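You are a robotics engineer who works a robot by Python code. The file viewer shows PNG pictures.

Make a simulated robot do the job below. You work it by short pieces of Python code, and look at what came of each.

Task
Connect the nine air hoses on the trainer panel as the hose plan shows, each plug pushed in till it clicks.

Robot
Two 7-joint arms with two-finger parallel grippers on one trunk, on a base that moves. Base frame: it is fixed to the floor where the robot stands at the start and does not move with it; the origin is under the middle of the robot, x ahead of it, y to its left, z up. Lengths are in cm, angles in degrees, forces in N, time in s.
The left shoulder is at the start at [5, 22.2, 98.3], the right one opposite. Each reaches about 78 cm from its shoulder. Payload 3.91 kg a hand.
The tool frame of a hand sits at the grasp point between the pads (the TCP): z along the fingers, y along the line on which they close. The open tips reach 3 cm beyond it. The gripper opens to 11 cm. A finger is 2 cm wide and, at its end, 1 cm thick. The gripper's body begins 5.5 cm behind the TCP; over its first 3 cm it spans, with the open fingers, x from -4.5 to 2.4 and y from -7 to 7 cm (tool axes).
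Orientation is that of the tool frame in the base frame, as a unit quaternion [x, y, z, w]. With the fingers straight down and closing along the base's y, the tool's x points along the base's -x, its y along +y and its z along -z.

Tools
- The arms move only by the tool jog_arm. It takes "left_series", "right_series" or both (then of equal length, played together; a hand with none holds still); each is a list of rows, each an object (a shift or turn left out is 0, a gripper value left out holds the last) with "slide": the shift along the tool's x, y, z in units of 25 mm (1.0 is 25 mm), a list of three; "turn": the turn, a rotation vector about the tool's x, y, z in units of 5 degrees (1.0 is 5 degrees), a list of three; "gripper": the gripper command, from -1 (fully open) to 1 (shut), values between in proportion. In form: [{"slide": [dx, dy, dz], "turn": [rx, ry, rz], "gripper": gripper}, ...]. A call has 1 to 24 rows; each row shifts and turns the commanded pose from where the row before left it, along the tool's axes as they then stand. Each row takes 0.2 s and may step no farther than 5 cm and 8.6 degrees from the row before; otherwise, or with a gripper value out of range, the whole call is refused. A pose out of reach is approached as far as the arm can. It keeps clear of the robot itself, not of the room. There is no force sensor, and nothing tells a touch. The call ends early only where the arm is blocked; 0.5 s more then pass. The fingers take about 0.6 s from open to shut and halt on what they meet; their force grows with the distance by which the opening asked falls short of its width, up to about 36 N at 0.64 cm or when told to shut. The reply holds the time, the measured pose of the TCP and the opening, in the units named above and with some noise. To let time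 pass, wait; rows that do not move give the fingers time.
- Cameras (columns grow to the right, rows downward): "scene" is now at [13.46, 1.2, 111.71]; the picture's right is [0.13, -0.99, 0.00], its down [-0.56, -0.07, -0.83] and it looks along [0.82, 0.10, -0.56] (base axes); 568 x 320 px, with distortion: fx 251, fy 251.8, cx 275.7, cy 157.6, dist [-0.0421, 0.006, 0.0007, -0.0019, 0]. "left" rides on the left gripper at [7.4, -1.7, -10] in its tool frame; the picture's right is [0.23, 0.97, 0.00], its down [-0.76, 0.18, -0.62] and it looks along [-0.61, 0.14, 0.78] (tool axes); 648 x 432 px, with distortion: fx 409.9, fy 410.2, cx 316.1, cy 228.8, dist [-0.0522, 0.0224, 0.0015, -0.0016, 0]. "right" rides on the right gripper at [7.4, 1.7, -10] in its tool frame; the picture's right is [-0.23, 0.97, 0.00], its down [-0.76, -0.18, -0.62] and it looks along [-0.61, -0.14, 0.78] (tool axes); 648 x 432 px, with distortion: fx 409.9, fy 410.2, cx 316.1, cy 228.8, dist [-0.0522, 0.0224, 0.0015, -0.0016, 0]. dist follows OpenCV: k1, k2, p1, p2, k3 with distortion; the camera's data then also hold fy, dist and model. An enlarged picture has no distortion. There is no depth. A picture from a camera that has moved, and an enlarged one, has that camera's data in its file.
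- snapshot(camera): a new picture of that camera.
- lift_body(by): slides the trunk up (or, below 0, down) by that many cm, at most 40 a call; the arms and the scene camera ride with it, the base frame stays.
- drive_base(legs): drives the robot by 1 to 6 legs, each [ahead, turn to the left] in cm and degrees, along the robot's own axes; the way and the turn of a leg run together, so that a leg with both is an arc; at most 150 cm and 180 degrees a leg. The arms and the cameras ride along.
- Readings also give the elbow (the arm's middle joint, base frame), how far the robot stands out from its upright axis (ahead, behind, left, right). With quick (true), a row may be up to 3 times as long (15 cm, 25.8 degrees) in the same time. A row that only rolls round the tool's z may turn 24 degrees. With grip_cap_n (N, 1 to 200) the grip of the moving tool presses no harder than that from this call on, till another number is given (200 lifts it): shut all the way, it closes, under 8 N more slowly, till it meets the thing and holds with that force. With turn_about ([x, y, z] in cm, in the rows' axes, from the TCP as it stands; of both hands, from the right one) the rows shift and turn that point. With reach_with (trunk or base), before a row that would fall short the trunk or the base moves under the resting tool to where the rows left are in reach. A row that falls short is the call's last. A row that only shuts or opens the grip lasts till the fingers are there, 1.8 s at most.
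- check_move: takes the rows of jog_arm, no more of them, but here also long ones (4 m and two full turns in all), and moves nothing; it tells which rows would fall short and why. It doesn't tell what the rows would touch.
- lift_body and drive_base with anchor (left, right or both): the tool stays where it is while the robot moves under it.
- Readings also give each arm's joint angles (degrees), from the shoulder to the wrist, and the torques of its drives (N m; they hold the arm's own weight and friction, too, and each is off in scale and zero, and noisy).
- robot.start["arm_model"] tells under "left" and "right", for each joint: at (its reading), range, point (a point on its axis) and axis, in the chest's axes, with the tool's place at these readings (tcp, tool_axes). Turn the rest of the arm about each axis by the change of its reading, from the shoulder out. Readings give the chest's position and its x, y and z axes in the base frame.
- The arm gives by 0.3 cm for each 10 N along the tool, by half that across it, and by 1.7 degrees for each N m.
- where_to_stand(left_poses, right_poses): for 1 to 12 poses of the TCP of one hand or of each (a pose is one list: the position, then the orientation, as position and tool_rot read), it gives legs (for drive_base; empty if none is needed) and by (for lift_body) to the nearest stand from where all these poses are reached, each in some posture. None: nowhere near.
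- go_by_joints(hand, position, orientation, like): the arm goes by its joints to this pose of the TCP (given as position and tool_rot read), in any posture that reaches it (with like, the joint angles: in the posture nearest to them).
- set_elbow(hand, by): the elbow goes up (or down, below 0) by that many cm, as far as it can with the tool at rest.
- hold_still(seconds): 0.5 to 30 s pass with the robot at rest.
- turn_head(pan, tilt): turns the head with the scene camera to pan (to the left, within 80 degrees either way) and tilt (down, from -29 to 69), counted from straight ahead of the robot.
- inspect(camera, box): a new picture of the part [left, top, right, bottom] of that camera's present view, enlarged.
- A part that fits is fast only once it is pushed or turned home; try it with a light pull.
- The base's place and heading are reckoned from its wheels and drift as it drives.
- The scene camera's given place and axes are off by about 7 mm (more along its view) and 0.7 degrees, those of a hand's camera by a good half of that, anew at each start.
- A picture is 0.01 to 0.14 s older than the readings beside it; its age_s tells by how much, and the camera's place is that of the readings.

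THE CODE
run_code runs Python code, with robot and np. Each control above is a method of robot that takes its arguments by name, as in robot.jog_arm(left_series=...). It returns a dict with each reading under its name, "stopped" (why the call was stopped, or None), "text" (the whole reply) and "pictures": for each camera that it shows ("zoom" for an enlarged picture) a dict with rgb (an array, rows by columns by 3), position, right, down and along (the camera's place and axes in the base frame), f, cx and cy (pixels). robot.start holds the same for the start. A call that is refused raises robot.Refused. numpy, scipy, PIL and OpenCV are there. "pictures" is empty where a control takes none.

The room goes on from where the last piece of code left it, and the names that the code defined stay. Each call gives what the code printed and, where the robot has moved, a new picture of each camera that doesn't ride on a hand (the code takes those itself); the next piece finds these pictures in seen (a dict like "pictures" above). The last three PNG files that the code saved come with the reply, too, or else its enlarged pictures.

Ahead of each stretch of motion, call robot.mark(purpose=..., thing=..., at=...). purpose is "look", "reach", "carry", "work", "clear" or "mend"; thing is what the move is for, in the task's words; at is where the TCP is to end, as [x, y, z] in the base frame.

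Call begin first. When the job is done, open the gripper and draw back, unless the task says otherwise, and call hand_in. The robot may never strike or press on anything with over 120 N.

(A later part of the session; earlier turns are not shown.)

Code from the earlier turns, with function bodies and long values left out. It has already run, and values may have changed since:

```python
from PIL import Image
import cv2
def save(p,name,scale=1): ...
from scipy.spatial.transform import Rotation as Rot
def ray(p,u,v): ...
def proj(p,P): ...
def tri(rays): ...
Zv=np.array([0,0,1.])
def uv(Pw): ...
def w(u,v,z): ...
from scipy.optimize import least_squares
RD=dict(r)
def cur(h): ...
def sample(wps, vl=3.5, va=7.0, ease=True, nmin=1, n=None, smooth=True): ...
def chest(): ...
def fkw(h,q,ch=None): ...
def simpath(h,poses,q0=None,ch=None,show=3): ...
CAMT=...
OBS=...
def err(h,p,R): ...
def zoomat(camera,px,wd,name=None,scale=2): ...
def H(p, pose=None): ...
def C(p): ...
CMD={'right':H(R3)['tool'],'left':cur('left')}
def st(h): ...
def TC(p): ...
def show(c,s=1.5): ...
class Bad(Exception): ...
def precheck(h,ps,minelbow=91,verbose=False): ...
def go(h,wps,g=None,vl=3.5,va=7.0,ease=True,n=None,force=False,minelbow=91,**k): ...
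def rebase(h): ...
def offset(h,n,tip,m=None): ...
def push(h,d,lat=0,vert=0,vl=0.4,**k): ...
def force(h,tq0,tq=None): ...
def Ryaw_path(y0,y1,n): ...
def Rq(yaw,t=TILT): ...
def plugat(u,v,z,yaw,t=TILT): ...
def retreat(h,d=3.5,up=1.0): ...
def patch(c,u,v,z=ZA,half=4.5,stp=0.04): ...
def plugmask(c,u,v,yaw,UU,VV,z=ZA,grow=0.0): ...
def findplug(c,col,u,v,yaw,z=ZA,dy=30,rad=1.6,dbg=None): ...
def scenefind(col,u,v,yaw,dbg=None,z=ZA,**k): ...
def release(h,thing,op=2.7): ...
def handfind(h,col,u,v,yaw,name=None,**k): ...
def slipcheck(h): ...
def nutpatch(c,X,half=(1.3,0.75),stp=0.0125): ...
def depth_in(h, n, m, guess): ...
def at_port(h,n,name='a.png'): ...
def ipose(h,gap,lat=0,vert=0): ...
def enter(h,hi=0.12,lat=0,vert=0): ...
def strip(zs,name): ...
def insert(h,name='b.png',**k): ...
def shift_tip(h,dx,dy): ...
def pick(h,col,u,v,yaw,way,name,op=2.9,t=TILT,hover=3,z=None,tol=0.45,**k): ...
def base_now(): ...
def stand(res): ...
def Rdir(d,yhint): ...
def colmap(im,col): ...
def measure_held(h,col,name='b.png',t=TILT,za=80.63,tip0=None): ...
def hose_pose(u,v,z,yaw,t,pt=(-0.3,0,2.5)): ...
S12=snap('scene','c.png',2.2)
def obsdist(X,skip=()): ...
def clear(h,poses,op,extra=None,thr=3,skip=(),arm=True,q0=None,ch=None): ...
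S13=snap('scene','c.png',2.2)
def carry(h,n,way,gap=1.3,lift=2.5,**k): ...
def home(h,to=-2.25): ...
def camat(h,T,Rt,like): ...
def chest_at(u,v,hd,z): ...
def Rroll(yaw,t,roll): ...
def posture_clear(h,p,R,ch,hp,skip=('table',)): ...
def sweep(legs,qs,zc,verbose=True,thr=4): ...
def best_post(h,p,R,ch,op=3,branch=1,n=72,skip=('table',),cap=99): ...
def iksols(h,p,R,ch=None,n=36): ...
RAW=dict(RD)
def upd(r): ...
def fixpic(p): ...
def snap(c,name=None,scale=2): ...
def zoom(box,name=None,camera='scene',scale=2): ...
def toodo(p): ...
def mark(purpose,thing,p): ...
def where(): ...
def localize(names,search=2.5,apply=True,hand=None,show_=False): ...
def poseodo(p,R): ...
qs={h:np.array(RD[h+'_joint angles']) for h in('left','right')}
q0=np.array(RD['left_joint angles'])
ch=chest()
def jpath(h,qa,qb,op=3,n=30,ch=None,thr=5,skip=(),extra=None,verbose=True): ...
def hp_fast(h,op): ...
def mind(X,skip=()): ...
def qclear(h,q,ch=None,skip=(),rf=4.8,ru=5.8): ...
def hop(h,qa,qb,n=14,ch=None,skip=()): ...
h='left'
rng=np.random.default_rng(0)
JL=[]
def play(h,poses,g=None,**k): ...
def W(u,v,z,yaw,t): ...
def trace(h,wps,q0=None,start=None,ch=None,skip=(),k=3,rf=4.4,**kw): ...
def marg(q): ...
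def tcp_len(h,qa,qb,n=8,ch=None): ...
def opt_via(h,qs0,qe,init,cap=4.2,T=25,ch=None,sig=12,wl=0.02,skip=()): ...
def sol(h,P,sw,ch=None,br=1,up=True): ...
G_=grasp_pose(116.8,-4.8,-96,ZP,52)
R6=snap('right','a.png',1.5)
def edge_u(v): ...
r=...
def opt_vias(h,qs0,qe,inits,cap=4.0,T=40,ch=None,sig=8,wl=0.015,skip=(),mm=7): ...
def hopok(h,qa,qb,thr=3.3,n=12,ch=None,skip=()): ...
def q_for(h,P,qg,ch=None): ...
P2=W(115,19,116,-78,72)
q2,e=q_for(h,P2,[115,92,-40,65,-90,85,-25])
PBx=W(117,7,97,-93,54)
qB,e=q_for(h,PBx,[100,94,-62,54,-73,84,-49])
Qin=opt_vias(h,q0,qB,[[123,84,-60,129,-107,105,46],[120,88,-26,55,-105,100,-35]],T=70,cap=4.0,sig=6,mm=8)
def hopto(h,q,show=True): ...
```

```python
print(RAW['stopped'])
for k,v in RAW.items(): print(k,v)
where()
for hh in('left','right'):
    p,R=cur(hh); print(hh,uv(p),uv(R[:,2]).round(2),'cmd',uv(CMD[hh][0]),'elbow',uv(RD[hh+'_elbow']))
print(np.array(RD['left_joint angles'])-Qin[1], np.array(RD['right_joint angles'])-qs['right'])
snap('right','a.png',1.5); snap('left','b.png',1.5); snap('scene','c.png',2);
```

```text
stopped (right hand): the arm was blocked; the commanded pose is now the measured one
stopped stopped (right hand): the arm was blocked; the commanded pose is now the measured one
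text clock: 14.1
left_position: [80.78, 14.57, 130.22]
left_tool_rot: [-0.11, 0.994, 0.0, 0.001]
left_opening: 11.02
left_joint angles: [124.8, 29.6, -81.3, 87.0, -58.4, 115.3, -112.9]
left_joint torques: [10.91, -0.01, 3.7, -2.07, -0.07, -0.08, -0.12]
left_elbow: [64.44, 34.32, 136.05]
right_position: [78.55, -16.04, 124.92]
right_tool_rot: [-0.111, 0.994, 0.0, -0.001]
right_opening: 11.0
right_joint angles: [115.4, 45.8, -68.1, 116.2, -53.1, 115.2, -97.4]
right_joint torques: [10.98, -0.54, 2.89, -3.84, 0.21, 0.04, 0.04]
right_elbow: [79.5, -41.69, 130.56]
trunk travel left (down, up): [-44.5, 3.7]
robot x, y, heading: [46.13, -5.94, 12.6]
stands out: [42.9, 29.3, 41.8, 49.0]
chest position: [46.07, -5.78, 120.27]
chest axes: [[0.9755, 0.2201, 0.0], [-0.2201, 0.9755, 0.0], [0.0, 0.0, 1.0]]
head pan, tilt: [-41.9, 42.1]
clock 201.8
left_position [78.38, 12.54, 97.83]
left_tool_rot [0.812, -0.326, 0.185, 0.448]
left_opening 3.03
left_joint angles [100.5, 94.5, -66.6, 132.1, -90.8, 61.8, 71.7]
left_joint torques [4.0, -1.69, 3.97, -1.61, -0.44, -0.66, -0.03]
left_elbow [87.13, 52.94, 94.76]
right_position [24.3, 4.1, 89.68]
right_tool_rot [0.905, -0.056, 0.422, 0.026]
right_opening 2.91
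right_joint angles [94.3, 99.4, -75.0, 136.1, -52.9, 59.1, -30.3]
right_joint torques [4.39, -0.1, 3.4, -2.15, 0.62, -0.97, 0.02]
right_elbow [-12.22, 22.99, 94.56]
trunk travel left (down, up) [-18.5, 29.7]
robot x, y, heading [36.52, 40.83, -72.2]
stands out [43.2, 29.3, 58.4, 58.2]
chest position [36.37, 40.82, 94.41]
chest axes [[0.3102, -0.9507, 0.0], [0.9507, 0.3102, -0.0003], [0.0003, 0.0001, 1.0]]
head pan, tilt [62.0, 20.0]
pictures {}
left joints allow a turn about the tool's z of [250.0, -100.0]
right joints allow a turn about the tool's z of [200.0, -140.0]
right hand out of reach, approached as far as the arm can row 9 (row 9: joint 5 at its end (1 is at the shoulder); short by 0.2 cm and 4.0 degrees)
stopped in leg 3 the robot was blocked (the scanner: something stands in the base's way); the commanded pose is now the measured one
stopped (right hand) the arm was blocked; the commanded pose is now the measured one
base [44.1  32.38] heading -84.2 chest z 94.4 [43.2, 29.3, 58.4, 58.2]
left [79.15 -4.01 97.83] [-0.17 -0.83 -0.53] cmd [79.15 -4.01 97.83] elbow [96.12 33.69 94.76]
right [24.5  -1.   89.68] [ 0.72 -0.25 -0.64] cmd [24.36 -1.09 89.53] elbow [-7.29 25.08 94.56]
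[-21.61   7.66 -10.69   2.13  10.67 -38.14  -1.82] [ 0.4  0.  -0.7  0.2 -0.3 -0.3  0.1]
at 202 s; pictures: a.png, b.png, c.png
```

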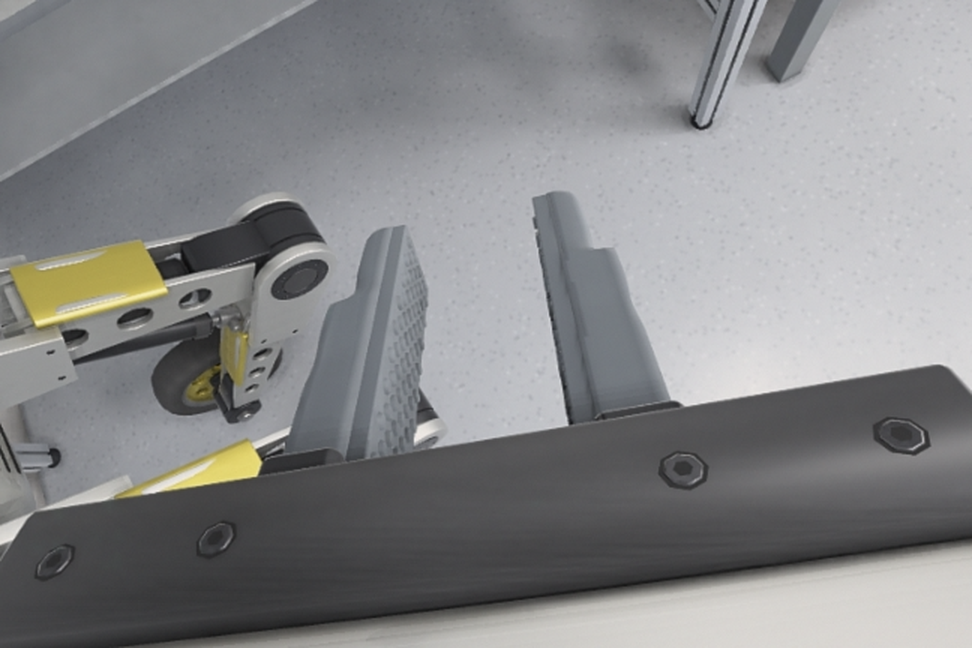

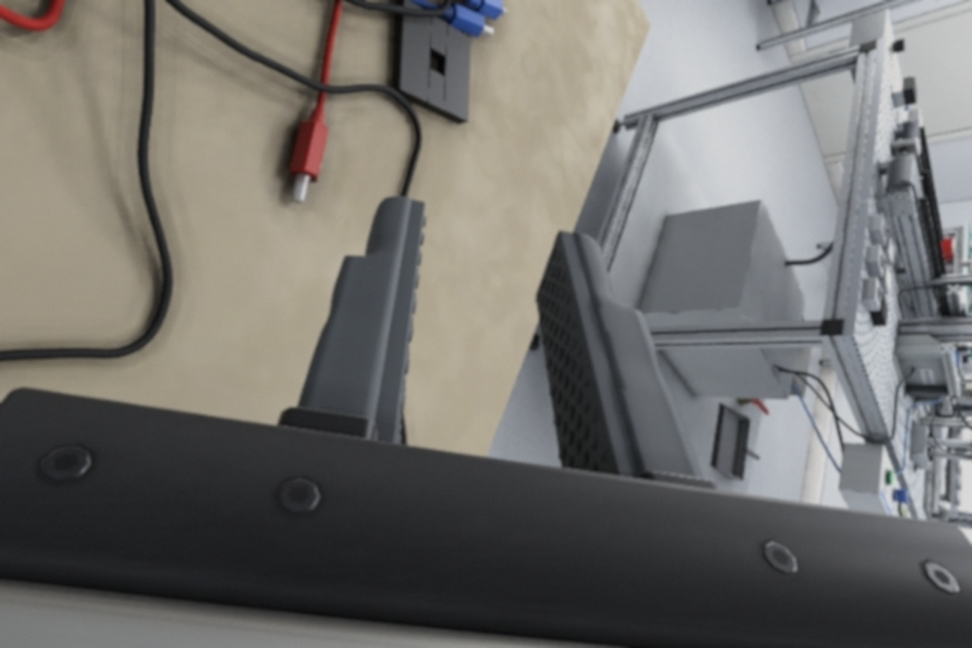

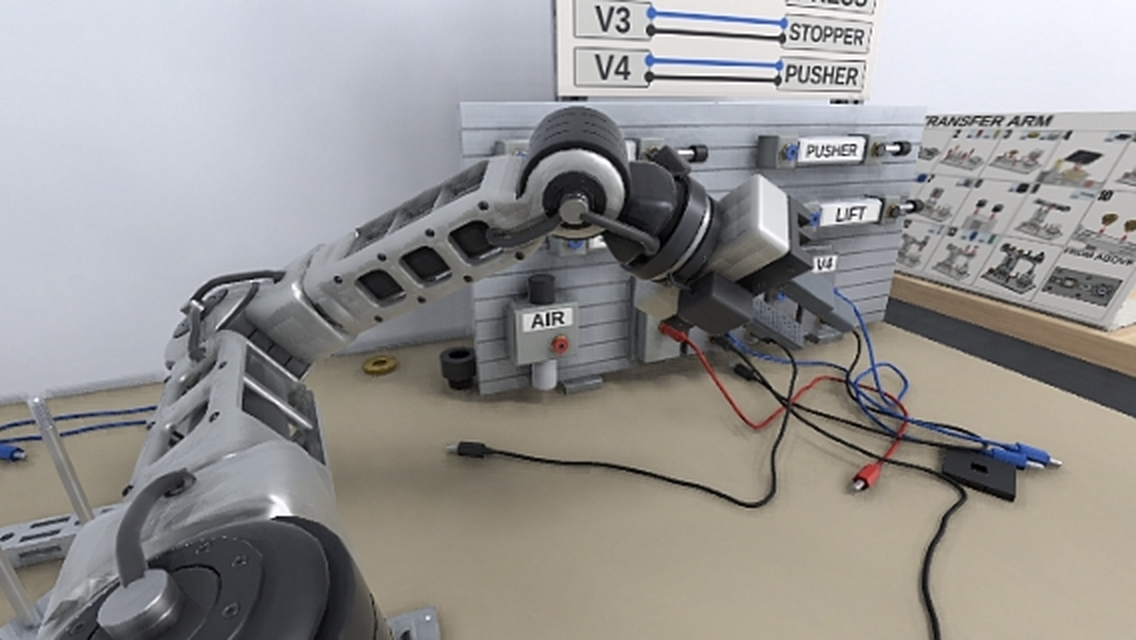

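```python
qn=np.array(RD['left_joint angles']); dq=qn-q0; pT,RT,_,_=fkw('left',Qin[1]); print('target',uv(pT).round(1),uv(RT[:,2]).round(2))
for k in (1,1.2,1.4,1.6,1.8,2,2.2):
    q=q0+k*dq; p,R,pts,_=fkw('left',q); print(k,q.round(),uv(p).round(1),'ang %.0f'%np.degrees(Rot.from_matrix(R.T@RT).magnitude()),uv(pts[3]).round(),qclear('left',q))
for s in iksols('left',pT,RT,chest(),36):
    if s[1][5]>0 and s[1][0]>-10: print(s[0],s[1].round(),round(s[2]),uv(s[3]).round())
r=upd(robot.turn_head(pan=80,tilt=25)); S17=snap('scene','a.png',2)
c=C(S17); im=show(c,2.0)
for k in ('rod1','rod2','post','baseplate','rodbase'):
    lo,hi=OBS[k]
    for u in (lo[0],hi[0]):
        for v in (lo[1],hi[1]):
            for z in (lo[2],hi[2]):
                X=w(u,v,z)
                if (X-c['position'])@c['along']>5: cv2.circle(im,tuple(int(2*a) for a in proj(c,X)),2,(255,0,0),-1)
Image.fromarray(im).save('a.png')
```

```text
target [ 85.4   3.9 110.6] [ 0.32 -0.86 -0.39]
1 [100.  94. -67. 132. -91.  62.  72.] [79.1 -4.  98. ] ang 30 [96. 34. 95.] (np.float64(3.7057612435656955), ('upper', 'post'))
1.2 [ 96. 103. -62. 132. -88.  58.  71.] [82.9 -2.  98.7] ang 28 [95. 38. 95.] (np.float64(1.0885202695555085), ('upper', 'rod2'))
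1.4 [ 92. 112. -57. 132. -85.  55.  71.] [86.5  0.4 99.8] ang 26 [94. 42. 95.] (np.float64(-3.111812767629658), ('upper', 'rod2'))
1.6 [ 88. 120. -53. 131. -82.  52.  70.] [ 89.5   3.2 101.2] ang 25 [92. 46. 96.] (np.float64(-5.950059630465037), ('upper', 'rod2'))
1.8 [ 84. 129. -48. 131. -79.  48.  70.] [ 92.    6.2 103.1] ang 24 [89. 49. 98.] (np.float64(-4.763889076877946), ('upper', 'rod1'))
2 [ 80. 137. -44. 131. -76.  45.  69.] [ 93.6   9.2 105.4] ang 23 [ 85.  52. 100.] (np.float64(-1.6149046967152039), ('upper', 'rod1'))
2.2 [ 75. 146. -39. 130. -73.  42.  69.] [ 94.3  11.8 108.1] ang 23 [ 82.  54. 102.] (np.float64(1.8211953149748297), ('upper', 'post'))
30.0 [  78.   73.   -5.  130. -109.  114.   69.] 1 [96. 24. 95.]
40.0 [  86.   82.  -17.  130. -104.  106.   72.] 9 [96. 28. 96.]
50.0 [   7.   93.   57.  130. -100.   97.   74.] 14 [96. 32. 98.]
60.0 [ 49. 101.  11. 130. -96.  87.  75.] 14 [ 95.  36. 100.]
70.0 [ 53. 110.   3. 130. -92.  78.  76.] 14 [ 94.  40. 102.]
80.0 [ 53. 119.  -2. 130. -88.  69.  76.] 14 [ 91.  43. 105.]
90.0 [ 52. 128.  -6. 130. -84.  60.  75.] 14 [ 89.  45. 107.]
100.0 [ 51. 137.  -9. 130. -79.  51.  74.] 10 [ 86.  47. 109.]
110.0 [ 49. 145. -12. 130. -73.  42.  71.] 2 [ 82.  48. 112.]
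at 203 s; pictures: scene, a.png
```

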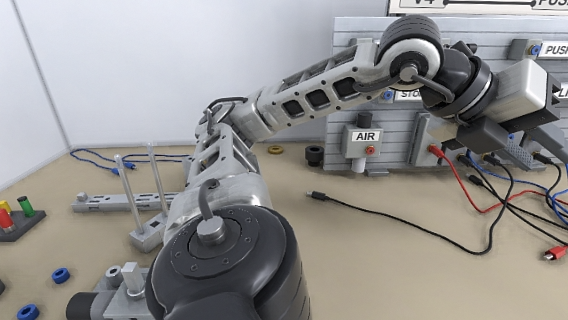

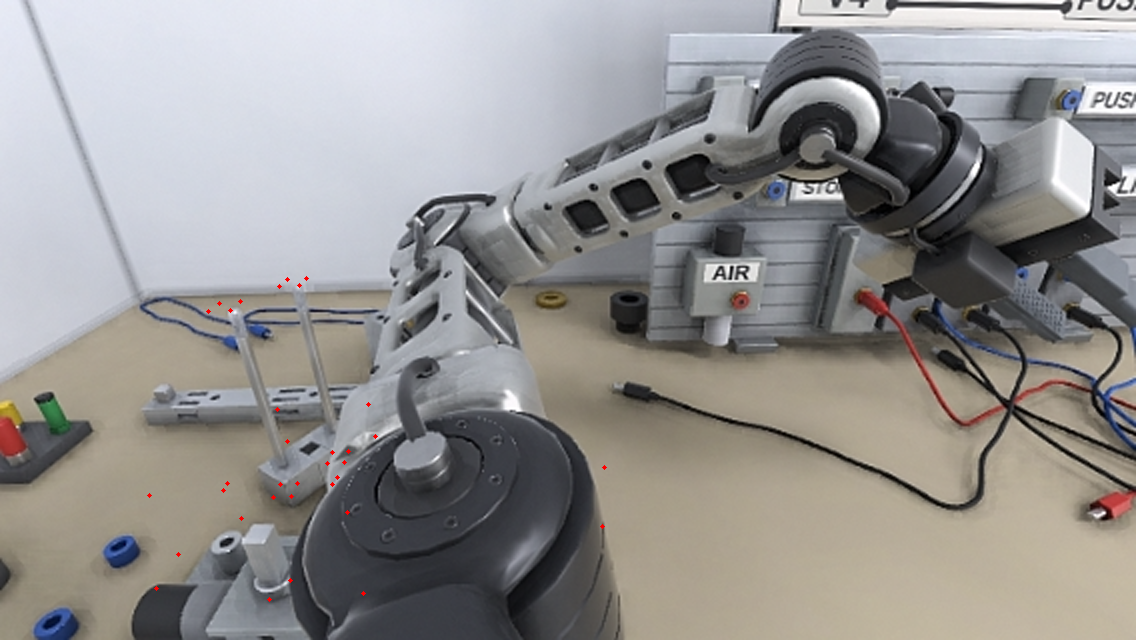

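```python
c=C(snap('scene'))
z1=C(zoomat('scene',proj(c,w(88,46,88)),170)); z2=C(zoomat('scene',proj(c,w(75,44,86)),170))
cs=C(S13); c12=C(S12)
ims=[show(z1,1.0),show(z2,1.0)]
Image.fromarray(np.vstack(ims)).resize((852,957),Image.LANCZOS).save('a.png')
save(S12,'b.png',2)
qlin=[fkw('left',q0+s*(Qin[1]-q0)) for s in np.linspace(0,1,11)]
pn,Rn=cur('left')
for a in qlin: print(uv(a[0]).round(1),'d %.1f ang %.0f'%(np.linalg.norm(a[0]-pn),np.degrees(Rot.from_matrix(a[1].T@Rn).magnitude())))
```

```text
[61.2 -7.3 95.9] d 18.3 ang 43
[63.4 -7.3 98. ] d 16.1 ang 40
[ 65.7  -7.1 100. ] d 13.9 ang 36
[ 68.1  -6.6 101.9] d 12.0 ang 33
[ 70.6  -5.8 103.6] d 10.5 ang 30
[ 73.1  -4.8 105.2] d 9.5 ang 28
[ 75.7  -3.6 106.6] d 9.4 ang 27
[ 78.2  -2.1 107.9] d 10.3 ang 26
[ 80.7  -0.3 109. ] d 11.8 ang 27
[ 83.1   1.7 109.9] d 13.9 ang 28
[ 85.4   3.9 110.6] d 16.3 ang 30
at 203 s; pictures: a.png, b.png
```

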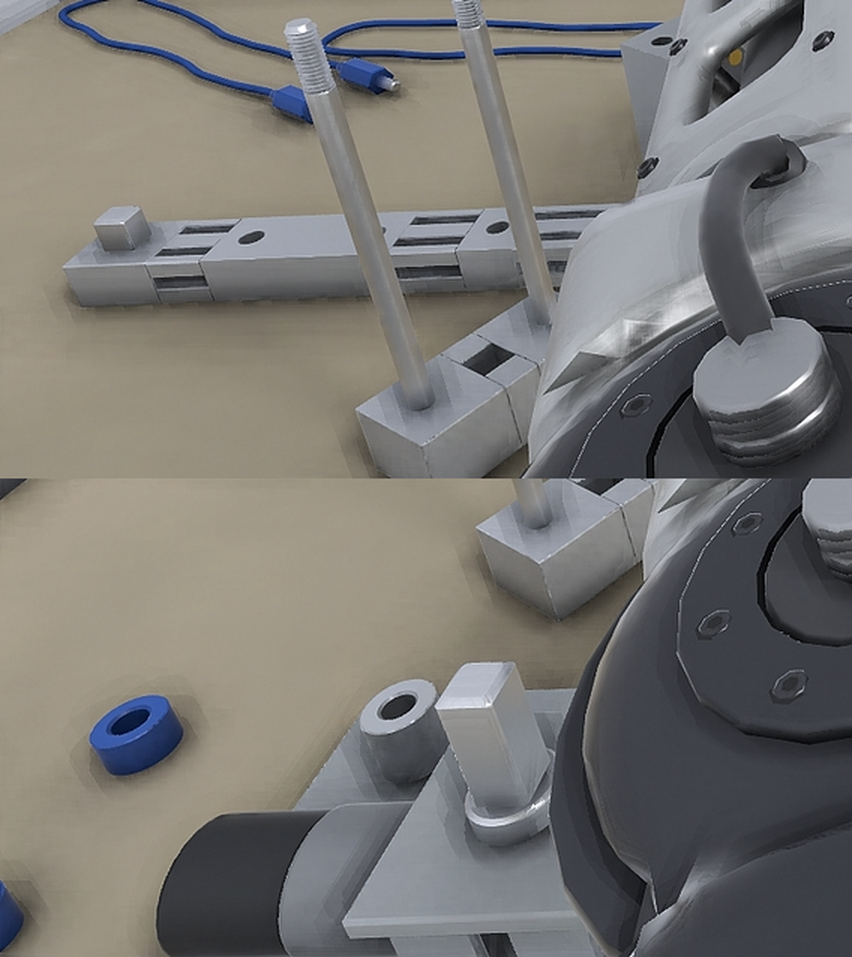

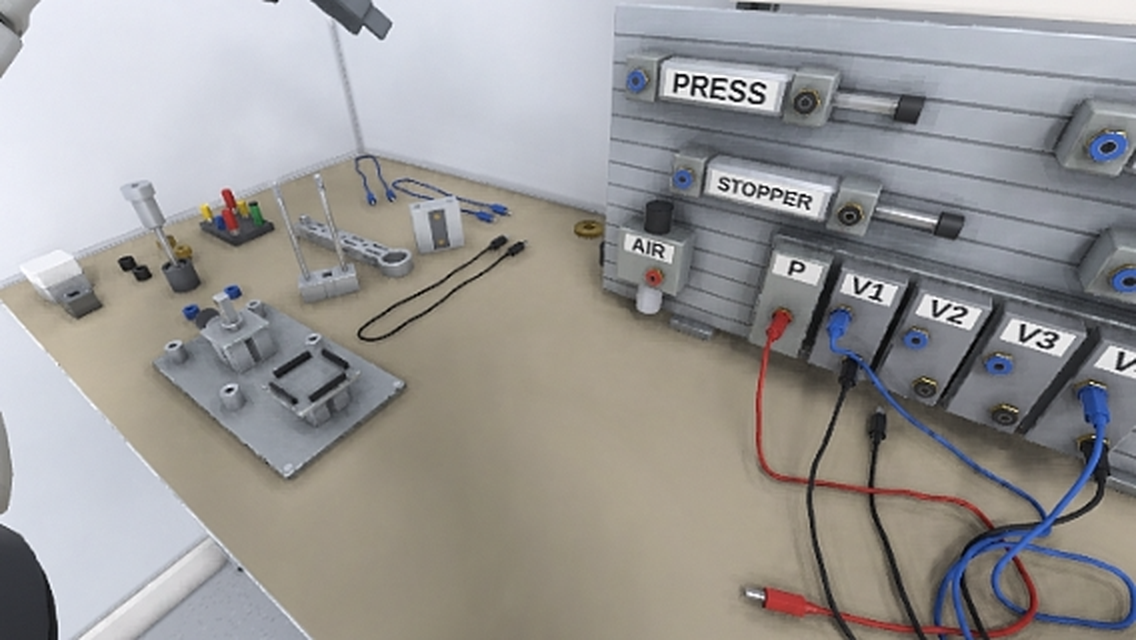

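```python
c12=C(S12); c17=C(S17)
for nm,a,b in [('rod1',(c12,277.5/2,183/2),(z1,301/1.5,21/1.5)),('rod2',(c12,319/2,175/2),(c17,299/2,287/2)),('post',(c12,222/2,296/2),(z2,478/1.5,(680-478.5)/1.5)),('rodbase corner',(c12,301/2,286/2),(z2,540/1.5,(555-478.5)/1.5)),('blue ring',(c12,233/2,289/2),(z2,131/1.5,(718-478.5)/1.5))]:
    r_=tri([ray(*a),ray(*b)]); print(nm,r_ if not isinstance(r_,tuple) else (uv(r_[0]).round(1),np.round(r_[1],2)))
```

```text
rod1 (array([86.7, 47.1, 95.9]), array([0.11, 0.11]))
rod2 (array([90.4, 44.2, 95.9]), array([0.02, 0.02]))
post (array([74.1, 41.8, 89.1]), array([0.04, 0.04]))
rodbase corner (array([84.7, 46.3, 82.8]), array([0.06, 0.06]))
blue ring (array([80.8, 56.5, 81.3]), array([0.09, 0.09]))
at 203 s; pictures: none, as the robot has not moved
```

```python
OBS['rod1']=([86,46.4,80],[87.4,48.0,96.2]); OBS['rod2']=([89.7,43.5,80],[91.1,45.0,96.3]); OBS['post']=([72.8,40.5,80],[75.4,43.1,89.3])
LO=np.array([OBS[k][0] for k in OBS],float); HI=np.array([OBS[k][1] for k in OBS],float)
out=[]
for dz in np.arange(-10,26,2.):
    chz=(ch[0]+[0,0,dz],ch[1]); best=None
    for sw,q,m,E in iksols('left',pT,RT,chz,180):
        d=q-q0; s=(d@dq)/(d@d); e=dq-s*d; e2=e.copy(); x=(e[0]-e[2])/2; e2[0]-=x; e2[2]+=x
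        out.append((np.linalg.norm(e),np.linalg.norm(e2),dz,sw,s,q.round()))
for key in (0,1):
    out.sort(key=lambda a:a[key])
    for o in out[:5]: print(np.round(o[:5],2),o[5])
    print()
p=localize(['air','lift_b','pusher_b'],apply=False)
```

```text
[ 11.98   8.43   0.   112.     0.37] [ 48. 147. -12. 129. -71.  41.  70.]
[ 12.06   8.74   2.   112.     0.38] [ 49. 146. -15. 133. -76.  39.  73.]
[ 12.4    9.82   4.   114.     0.38] [ 49. 147. -18. 137. -81.  36.  77.]
[ 12.72   9.07   0.   110.     0.37] [ 48. 145. -11. 129. -72.  42.  70.]
[ 12.76   9.34   2.   110.     0.38] [ 50. 144. -14. 133. -77.  41.  74.]

[ 11.98   8.43   0.   112.     0.37] [ 48. 147. -12. 129. -71.  41.  70.]
[ 12.06   8.74   2.   112.     0.38] [ 49. 146. -15. 133. -76.  39.  73.]
[ 12.72   9.07   0.   110.     0.37] [ 48. 145. -11. 129. -72.  42.  70.]
[ 12.76   9.34   2.   110.     0.38] [ 50. 144. -14. 133. -77.  41.  74.]
[ 13.25   9.73  -2.   110.     0.36] [ 47. 146.  -9. 126. -68.  44.  67.]

air [-0.    0.03 -0.04] r 0.385 rms 0.004 n 90
lift_b [ 0.   -2.51  0.76] r 0.669 rms 0.018 n 48
pusher_b [ 0.   -0.3   0.09] r 0.386 rms 0.004 n 90
fix uv [-0.   -0.51] turn 0.40 dz -0.08 rms 0.59 sd [0.2  0.26 0.24 0.04]
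at 203 s; pictures: 730_zoom.png, 732_zoom.png, 734_zoom.png
```

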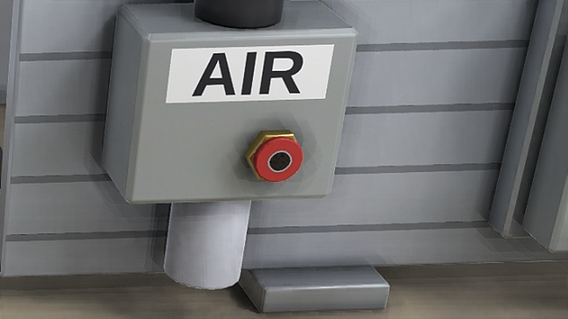

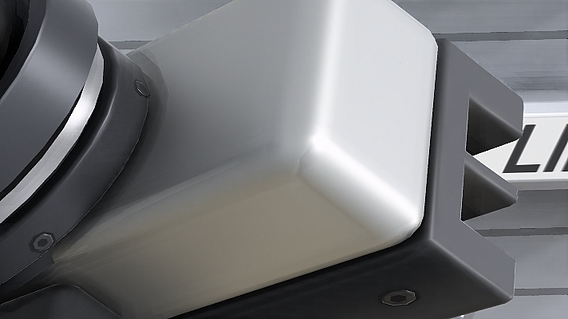

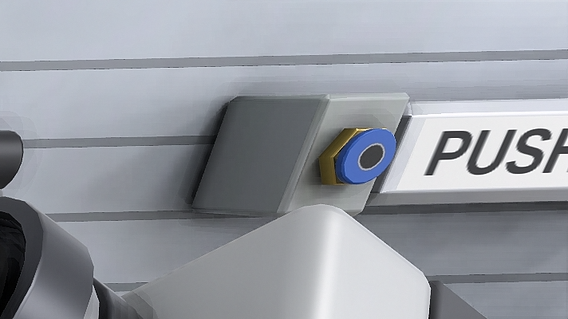

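```python
rebase('left'); CMD['left']=cur('left'); rebase('right')
pr,Rr=CMD['right']; cT,cR=CAMT['right']; tg=[w(60,28,70),w(68,28,86),w(82,30,86),w(58,28,84)]
def f(x):
    R=Rot.from_rotvec(np.radians(x[3:])).as_matrix()@Rr; p=pr+x[:3]; cp=p+R@cT; Rc=R@cR; o=list(x[:3]/30)+list(x[3:]/40); cu=uv(cp)
    o+=[(cu[2]-87)/0.5,min(0,cu[0]-47)/1.0]
    for X in tg:
        d=Rc.T@(X-cp); px=410*d[:2]/max(d[2],1)+[316,229]; o+=[min(0,px[0]-30)/5,max(0,px[0]-618)/5,min(0,px[1]-20)/5,max(0,px[1]-125)/5]
    return np.array(o)
best=None
for i in range(20):
    s=least_squares(f,np.r_[w(20,0,-5),rng.normal(size=3)*40])
    if best is None or s.cost<best.cost: best=s
x=best.x; PL=(pr+x[:3],Rot.from_rotvec(np.radians(x[3:])).as_matrix()@Rr); print(best.cost,uv(PL[0]),uv(PL[1][:,2]),uv(PL[1][:,0]),np.linalg.norm(x[3:]),'cam',uv(PL[0]+PL[1]@cT))
trace('right',[PL],k=3);
```

```text
2.0307898234440453 [55.47 29.85 79.88] [ 0.86 -0.14 -0.5 ] [ 0.12 -0.88  0.46] 54.034554114184544 cam [46.94 24.01 87.01]
2 [30.  5. 88.] [109.  98. -90. 144. -58.  54.  -9.] e 4.2 m 0 E [-7. 24. 94.] 28.4 ('hand', 'table')
5 [37. 12. 86.] [ 161.   88. -147.  144.  -65.   43.   15.] e 13.6 m 0 E [-7. 20. 96.] 24.5 ('hand', 'table')
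8 [44. 18. 84.] [ 164.   38. -130.  144. -126.    8.  123.] e 21.0 m 0 E [  6.  15. 117.] 17.4 ('hand', 'table')
11 [51. 25. 81.] [  71.  -20. -103.  144. -161.  112.  135.] e 9.9 m 0 E [37.  1. 85.] -1.8 ('hand', 'table')
14 [55. 30. 80.] [  68.  -23. -108.  144. -164.  106.  144.] e 6.3 m 0 E [38.  2. 84.] -2.4 ('hand', 'table')
worst (np.float64(-2.4), ('hand', 'table'), 13) maxerr 21.02 n 15
at 203 s; pictures: none, as the robot has not moved
```

```python
def f(x):
    R=Rot.from_rotvec(np.radians(x[3:])).as_matrix()@Rr; p=pr+x[:3]; cp=p+R@cT; Rc=R@cR; o=list(x[:3]/30)+list(x[3:]/40); cu=uv(cp)
    o+=[(cu[2]-87)/0.5,min(0,cu[0]-46)/1.0,max(0,cu[1]+10)/1.0,max(0,uv(p)[0]-52)]
    for X in tg:
        d=Rc.T@(X-cp); a=np.degrees(np.arctan2(d[0],d[2])); b=np.degrees(np.arctan2(d[1],d[2])); o+=[min(0,a+33),max(0,a-33),min(0,b+26),max(0,b+8)]
    return np.array(o)
sols=[]
for i in range(30):
    s=least_squares(f,np.r_[w(20,0,-5),rng.normal(size=3)*50]); sols.append(s)
sols.sort(key=lambda s:s.cost)
for s in sols[:1]:
    x=s.x; PL=(pr+x[:3],Rot.from_rotvec(np.radians(x[3:])).as_matrix()@Rr); print(s.cost,uv(PL[0]),uv(PL[1][:,2]),uv(PL[1][:,0]),np.linalg.norm(x[3:]),'cam',uv(PL[0]+PL[1]@cT))
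    trace('right',[PL],k=3); print(precheck('right',sample([CMD['right'],PL]),80,True))
```

```text
2.051750798891699 [ 47.04 -32.72  80.84] [ 0.67  0.66 -0.34] [ 0.71 -0.44  0.54] 60.22003350685712 cam [ 45.93 -43.61  87.01]
2 [29. -8. 88.] [ 90.  76. -79. 118. -52.  62. -30.] e 0.0 m 26 E [-5. 13. 95.] 27.2 ('hand', 'table')
5 [ 35. -16.  85.] [ 87.  50. -81.  86. -44.  74. -37.] e 0.0 m 41 E [ 3.  2. 94.] 21.3 ('hand', 'table')
8 [ 41. -24.  83.] [ 87.  13. -82.  24. -38. 103. -53.] e 0.0 m 12 E [21. -5. 93.] 15.0 ('hand', 'table')
11 [ 46. -32.  81.] [  87.    4. -105.   11.  -13.   99.  -54.] e 8.6 m 8 E [26. -5. 92.] 10.4 ('hand', 'table')
12 [ 47. -33.  81.] [  86.    3. -104.    9.  -13.   98.  -54.] e 9.7 m 7 E [26. -4. 92.] 9.9 ('hand', 'table')
worst (np.float64(9.9), ('hand', 'table'), 12) maxerr 9.69 n 13
2 [ 90.  76. -79. 118. -52.  62. -30.] err 0.00 elbow [-5. 13. 95.] wrist [ 15.  -7. 100.]
5 [ 87.  50. -81.  86. -44.  74. -37.] err 0.01 elbow [ 3.  2. 94.] wrist [ 21. -20.  97.]
8 [ 87.  13. -82.  24. -38. 103. -53.] err 0.02 elbow [21. -5. 93.] wrist [ 27. -33.  93.]
11 [  87.    4. -105.   11.  -13.   99.  -54.] err 8.56 elbow [26. -5. 92.] wrist [ 30. -33.  90.]
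12 [  86.    3. -104.    9.  -13.   98.  -54.] err 9.69 elbow [26. -4. 92.] wrist [ 30. -33.  90.]
precheck right n 13 err 9.69 margins [ 77.  26.  41.   6. 110.   9. 114.] elbow z 92 right hand would fall short: row 10, 11, 12, 13 (row 10: the arm is stretched; short by 3.1 cm and 5.0 degrees; no clear posture reaches the last pose from here; it does with the base 20.0 cm ahead and 0.0 to the left; with reach_with the robot looks for a place from which the rows are in reach)
False
at 203 s; pictures: scene
```

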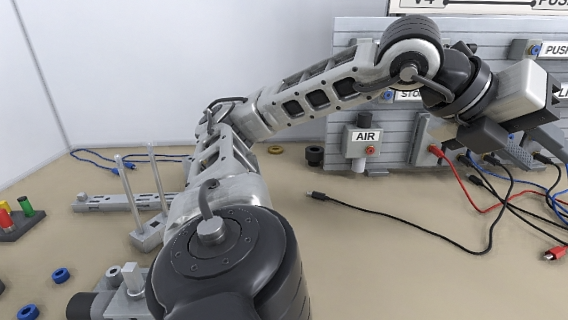

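```python
def f(x):
    R=Rot.from_rotvec(np.radians(x[3:])).as_matrix()@Rr; p=pr+x[:3]; cp=p+R@cT; Rc=R@cR; o=list(x[:3]/20)+list(x[3:]/40); cu=uv(cp)
    o+=[(cu[2]-87)/0.5,min(0,cu[0]-44)/1.0,max(0,cu[1]+8)/1.0,min(0,cu[1]+15)/1.0,max(0,uv(p)[0]-52)]
    for X in tg:
        d=Rc.T@(X-cp); a=np.degrees(np.arctan2(d[0],d[2])); b=np.degrees(np.arctan2(d[1],d[2])); o+=[min(0,a+33),max(0,a-33),min(0,b+26),max(0,b+6)]
    return np.array(o)
sols=[least_squares(f,np.r_[w(20,0,-5),rng.normal(size=3)*50]) for i in range(30)]
sols.sort(key=lambda s:s.cost); seenc=[]
for s in sols:
    if any(abs(s.cost-c_)<0.02 for c_ in seenc) or len(seenc)>1: continue
    seenc.append(s.cost); x=s.x; PLx=(pr+x[:3],Rot.from_rotvec(np.radians(x[3:])).as_matrix()@Rr); print(s.cost,uv(PLx[0]),uv(PLx[1][:,2]),uv(PLx[1][:,0]),np.linalg.norm(x[3:]),'cam',uv(PLx[0]+PLx[1]@cT))
    Rc=PLx[1]@cR; cp=PLx[0]+PLx[1]@cT; print([(410*(Rc.T@(X-cp))[:2]/(Rc.T@(X-cp))[2]+[316,229]).round() for X in tg])
    trace('right',[PLx],k=4); print(precheck('right',sample([CMD['right'],PLx]),80))
    if len(seenc)==1: PL=PLx
```

```text
2.244704918251771 [44.82 -3.01 83.48] [ 0.55  0.63 -0.55] [ 0.72 -0.69 -0.08] 72.82168163035662 cam [ 43.91 -15.02  87.02]
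[array([283., 109.]), array([114., 120.]), array([50., 28.]), array([185., 187.])]
3 [31. -2. 88.] [ 92.  76. -76. 129. -56.  67.  -4.] e 0.0 m 15 E [-5. 13. 95.] 25.4 ('hand', 'table')
7 [39. -2. 85.] [ 90.  53. -82. 113. -48.  73.  11.] e 0.0 m 30 E [ 2.  3. 95.] 17.6 ('hand', 'table')
11 [45. -3. 83.] [ 86.  37. -85.  97. -38.  77.  17.] e 0.0 m 37 E [ 9. -1. 93.] 11.6 ('hand', 'table')
worst (np.float64(11.6), ('hand', 'table'), 11) maxerr 0.01 n 12
True
3.4461868675218392 [51.66 -6.85 81.56] [0.66 0.73 0.2 ] [-0.32  0.03  0.95] 86.77845090037317 cam [ 43.87 -15.05  87.01]
[array([157., 187.]), array([209.,  28.]), array([298.,  28.]), array([113.,  50.])]
3 [32. -3. 87.] [ 87.  84. -86. 129. -36.  47. -59.] e 0.0 m 15 E [-6. 17. 94.] 24.8 ('hand', 'table')
7 [41. -5. 85.] [ 74.  59. -84. 110. -16.  53. -92.] e 0.0 m 34 E [-0.  6. 90.] 15.2 ('hand', 'table')
11 [49. -6. 82.] [  66.   28.  -81.   78.  -10.   77. -110.] e 0.0 m 37 E [13. -1. 84.] 6.4 ('hand', 'table')
13 [52. -7. 82.] [  65.   18.  -81.   65.  -10.   87. -114.] e 0.0 m 28 E [18. -2. 83.] 4.2 ('hand', 'table')
worst (np.float64(4.2), ('hand', 'table'), 13) maxerr 0.00 n 14
True
at 203 s; pictures: scene
```

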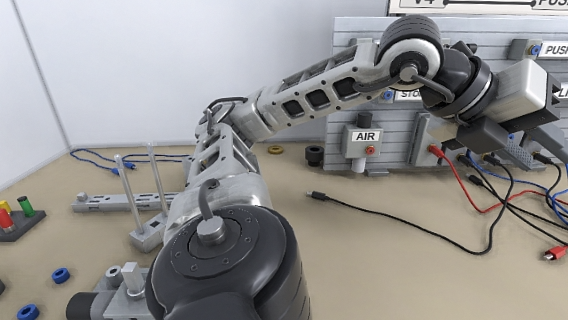

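```python
mark('look','gap between the left arm and the parts on the table',PL[0])
go('right',[PL],minelbow=80); st('right')
j=JL[-1]; print('sim',simpath('right',j['poses'],j['q0'],j['ch'],show=0)[-1][0].round(1),'real',j['q1'])
R7=snap('right','a.png',1.8); c=H(R7)
zA=zoomat('right',proj(c,w(74,30,86)),200,'b.png',1.6); zB=zoomat('right',proj(c,w(58,26,73)),200,'c.png',1.6)
```

```text
STOPPED: stopped in row 8 (right hand): the arm was blocked; the commanded pose is now the measured one
clock: 206.0
left_position: [78.27, 12.46, 96.63]
left_tool_rot: [0.812, -0.326, 0.186, 0.448]
left_opening: 3.03
left_joint angles: [100.4, 94.5, -66.7, 132.3, -91.0, 61.8, 71.8]
left_joint torques: [4.19, -1.25, 4.05, -1.63, -0.38, -0.81, -0.07]
left_elbow: [87.33, 52.71, 93.7]
right_position: [35.58, 5.4, 85.03]
right_tool_rot: [0.915, -0.175, 0.256, -0.256]
right_opening: 2.91
right_joint angles: [90.8, 61.7, -78.9, 120.2, -52.1, 71.0, 6.2]
right_joint torques: [11.42, 0.46, 4.09, -1.39, 0.77, -0.64, 0.01]
right_elbow: [-2.36, 6.4, 93.86]
right joints allow a turn about the tool's z of: [200.0, -190.0]
trunk travel left (down, up): [-17.4, 30.9]
robot x, y, heading: [36.53, 40.82, -72.2]
stands out: [44.5, 29.3, 58.4, 53.9]
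chest position: [36.5, 40.91, 93.12]
chest axes: [[0.3102, -0.9507, 0.0], [0.9507, 0.3102, 0.0], [0.0, 0.0, 1.0]]
head pan, tilt: [80.0, 25.1]
stopped in row 8 (right hand): the arm was blocked; the commanded pose is now the measured one
Traceback (most recent call last):
  File "code140", line 2, in <module>
    go('right',[PL],minelbow=80); st('right')
    ~~^^^^^^^^^^^^^^^^^^^^^^^^^^
  File "code46", line 16, in go
    if r['stopped']: raise Bad('stopped')
                     ^^^^^^^^^^^^^^^^^^^^
Bad: stopped
at 206 s; pictures: scene
```

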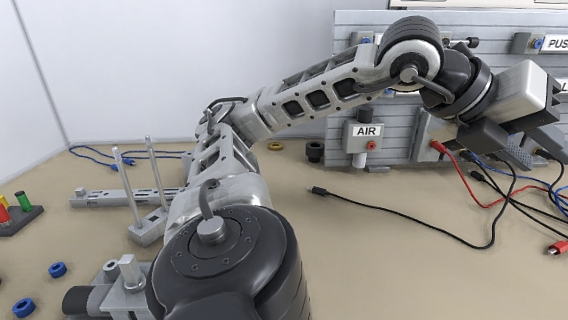

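```python
R7=snap('right','a.png',1.8); c=H(R7); print(uv(c['position']),uv(c['along']))
print([proj(c,X) for X in tg])
```

```text
[ 33.9  -10.4   94.48] [ 0.12  0.67 -0.73]
[array([138.45, 125.4 ]), array([-66.36,  69.63]), array([-123.35,  -31.97]), array([  3.87, 157.93])]
at 206 s; pictures: a.png
```

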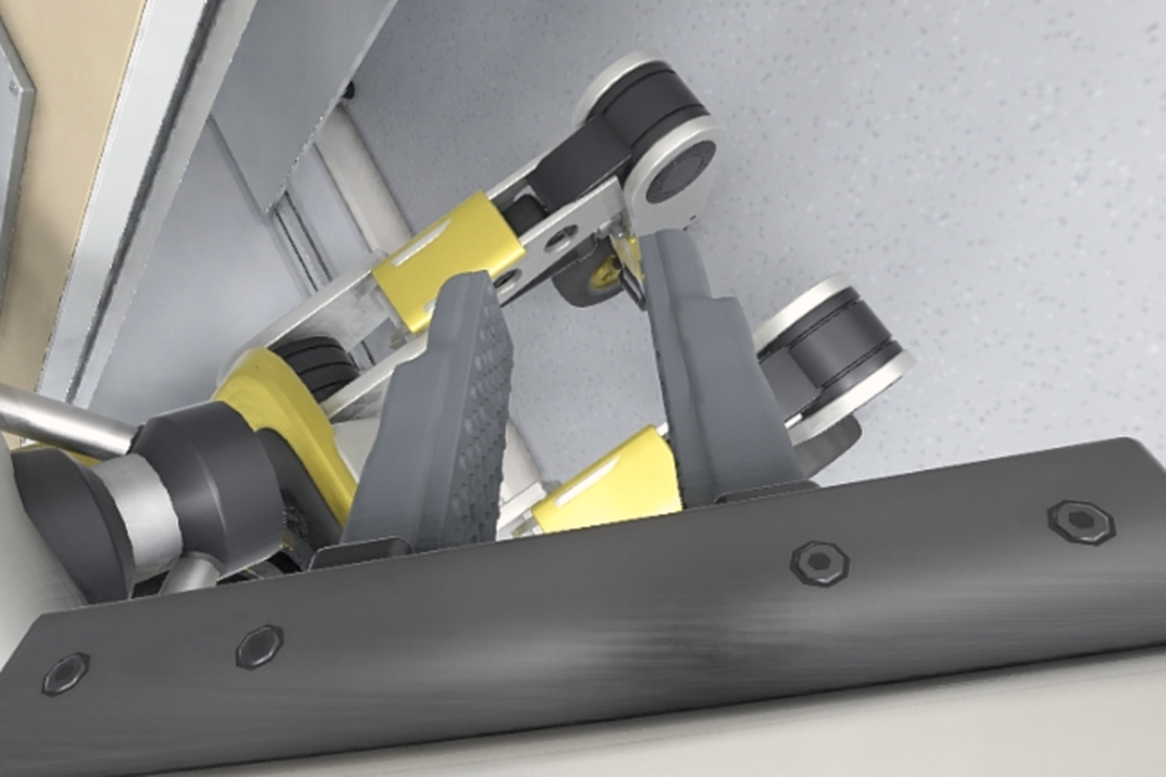

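```python
c6=H(R6); c7=H(R7); cc,Rc_=chest(); base0=np.array([cc[0],cc[1],0])
def inrob(X): return (Rc_.T@(X-base0)).round(1)
X,e=tri([ray(c6,300/1.5,277/1.5),ray(c7,682/1.8,172/1.8)]); print('left knee inner disc',inrob(X),e)
def onplane(c,px,py,n,d0):
    o,d=ray(c,px/1.8,py/1.8); return o+d*((d0-n@o)/(n@d))
ny=Rc_[:,1]; nx=Rc_[:,0]
# knee axis: same x,z for all plates
for nm,px in [('L outer top',(650,52)),('L inner top',(700,118)),('R inner top',(840,277)),('R outer top',(903,352))]:
    print(nm,inrob(onplane(c7,*px,Zv,X[2]+3.0)))
for nm,px in [('collar top',(180,412)),('hip cover left end',(222,385)),('hip cover left front',(262,350)),('thigh outer plate',(245,350))]:
    print(nm,[inrob(onplane(c7,*px,Zv,z)).tolist() for z in (60,63,66,69,72)])
for nm,px in [('table top edge',(140,5)),('table top edge',(38,390)),('frame low edge',(243,5)),('frame low edge',(110,330))]:
    print(nm,[uv(onplane(c7,*px,Zv,z)).round(1).tolist() for z in (80,76,74,72,70)])
zoomat('right',(90,230),200,'b.png',1.8);
```

```text
left knee inner disc [17.1  7.6 38.9] [0.09, 0.09]
L outer top [22.6 14.8 41.9]
L inner top [22.3  8.1 41.9]
R inner top [22.8 -8.  41.9]
R outer top [ 22.9 -14.9  41.9]
collar top [[-40.9, 28.1, 60.0], [-33.7, 24.4, 63.0], [-26.6, 20.7, 66.0], [-19.4, 17.0, 69.0], [-12.2, 13.2, 72.0]]
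hip cover left end [[-28.2, 23.3, 60.0], [-22.1, 20.0, 63.0], [-16.1, 16.7, 66.0], [-10.0, 13.4, 69.0], [-3.9, 10.1, 72.0]]
hip cover left front [[-17.5, 20.1, 60.0], [-12.4, 17.1, 63.0], [-7.2, 14.1, 66.0], [-2.1, 11.0, 69.0], [3.0, 8.0, 72.0]]
thigh outer plate [[-20.3, 22.2, 60.0], [-14.9, 19.0, 63.0], [-9.5, 15.8, 66.0], [-4.1, 12.6, 69.0], [1.2, 9.4, 72.0]]
table top edge [[59.6, 11.7, 80.0], [66.7, 17.8, 76.0], [70.3, 20.9, 74.0], [73.8, 23.9, 72.0], [77.4, 27.0, 70.0]]
table top edge [[60.8, 46.8, 80.0], [68.3, 62.7, 76.0], [72.0, 70.6, 74.0], [75.7, 78.5, 72.0], [79.4, 86.4, 70.0]]
frame low edge [[53.9, 6.3, 80.0], [59.5, 11.0, 76.0], [62.2, 13.3, 74.0], [65.0, 15.6, 72.0], [67.8, 17.9, 70.0]]
frame low edge [[55.2, 29.4, 80.0], [61.1, 40.4, 76.0], [64.0, 45.9, 74.0], [67.0, 51.4, 72.0], [69.9, 56.9, 70.0]]
at 206 s; pictures: b.png
```

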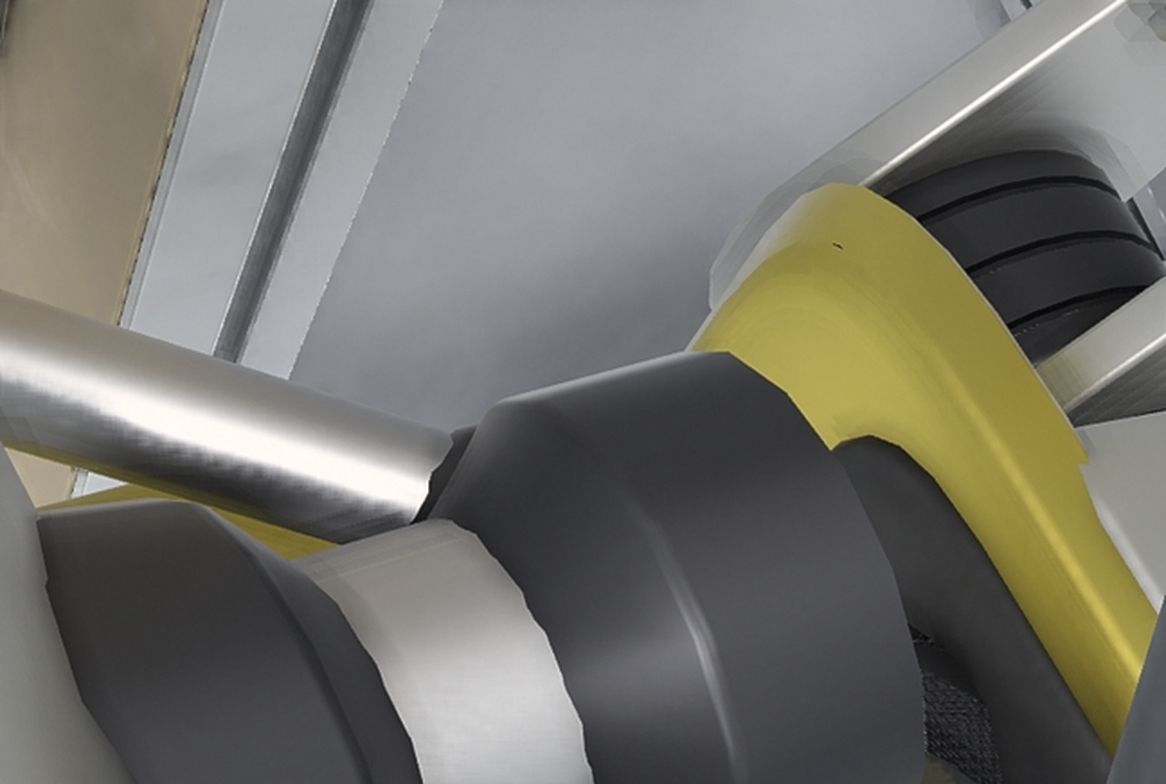

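```python
mark('mend','raise the trunk clear of the parts on the table',cur('left')[0]+9.5*Zv)
r=upd(robot.lift_body(by=9.5)); print(r['stopped']); where(); print(np.round(RD['left_joint angles']),RD['left_joint torques'])
R8=snap('right','a.png',1.8); S18=snap('scene','b.png',2)
```

```text
the arm was blocked (the scanner: something stands in the trunk's way); the commanded pose is now the measured one
base [44.1  32.37] heading -84.2 chest z 93.7 [44.5, 29.3, 58.4, 53.9]
[101.  95. -67. 132. -91.  62.  72.] [4.47, -1.38, 3.9, -1.77, -0.27, -0.67, -0.07]
at 207 s; pictures: scene, a.png, b.png
```

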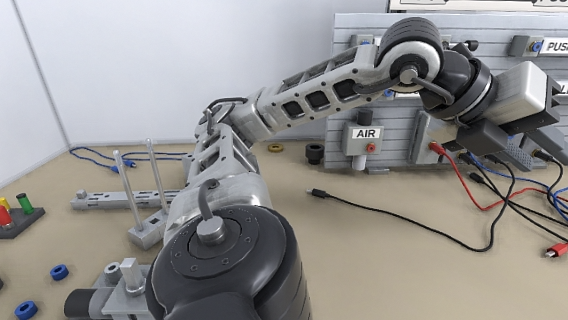

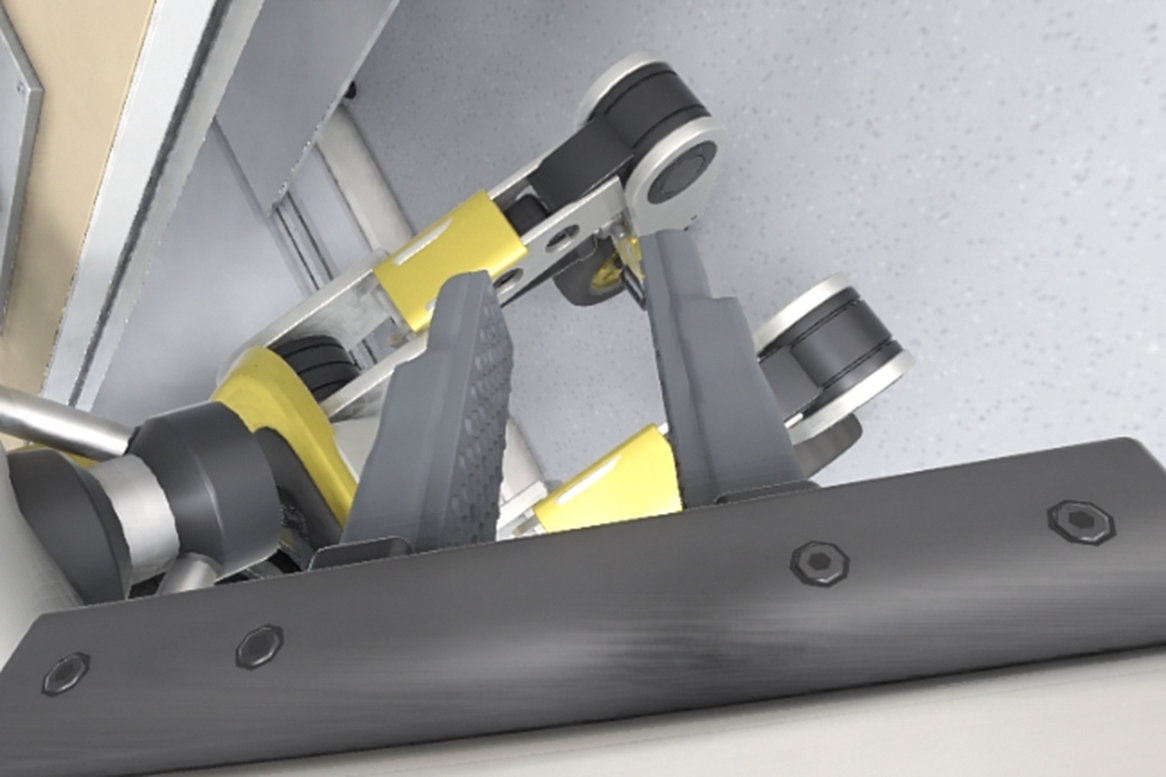

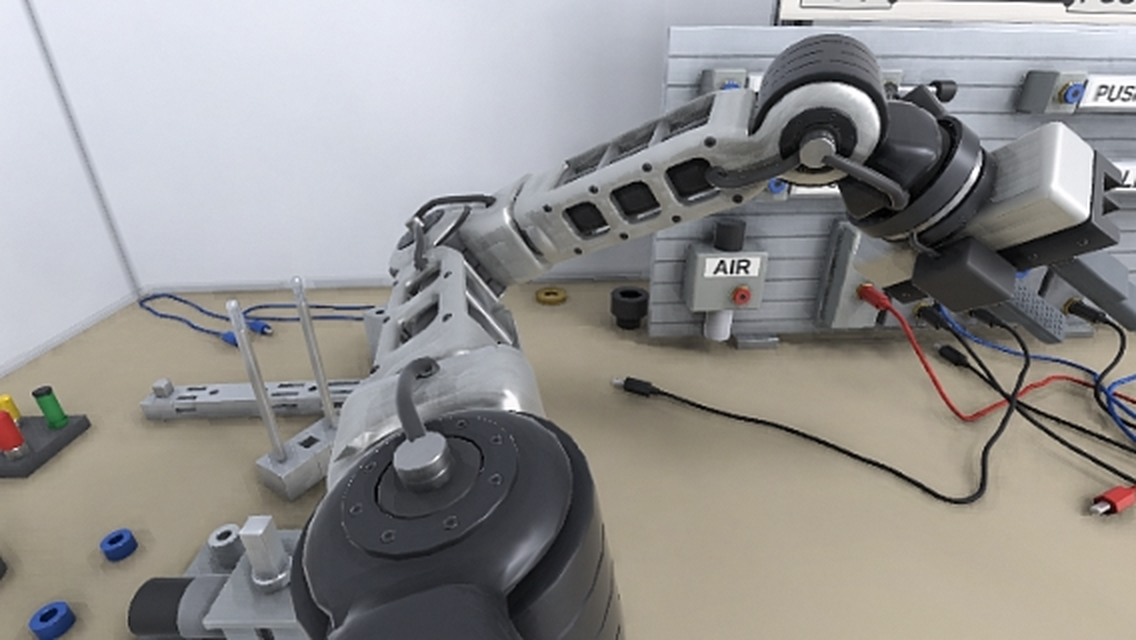

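```python
mark('look','what stands in the trunk\'s way',cur('left')[0])
r=upd(robot.turn_head(pan=-80,tilt=35)); S19=snap('scene','a.png',2)
r=upd(robot.turn_head(pan=60,tilt=69)); S20=snap('scene','b.png',2)
```

```text
at 212 s; pictures: scene, a.png, b.png
```

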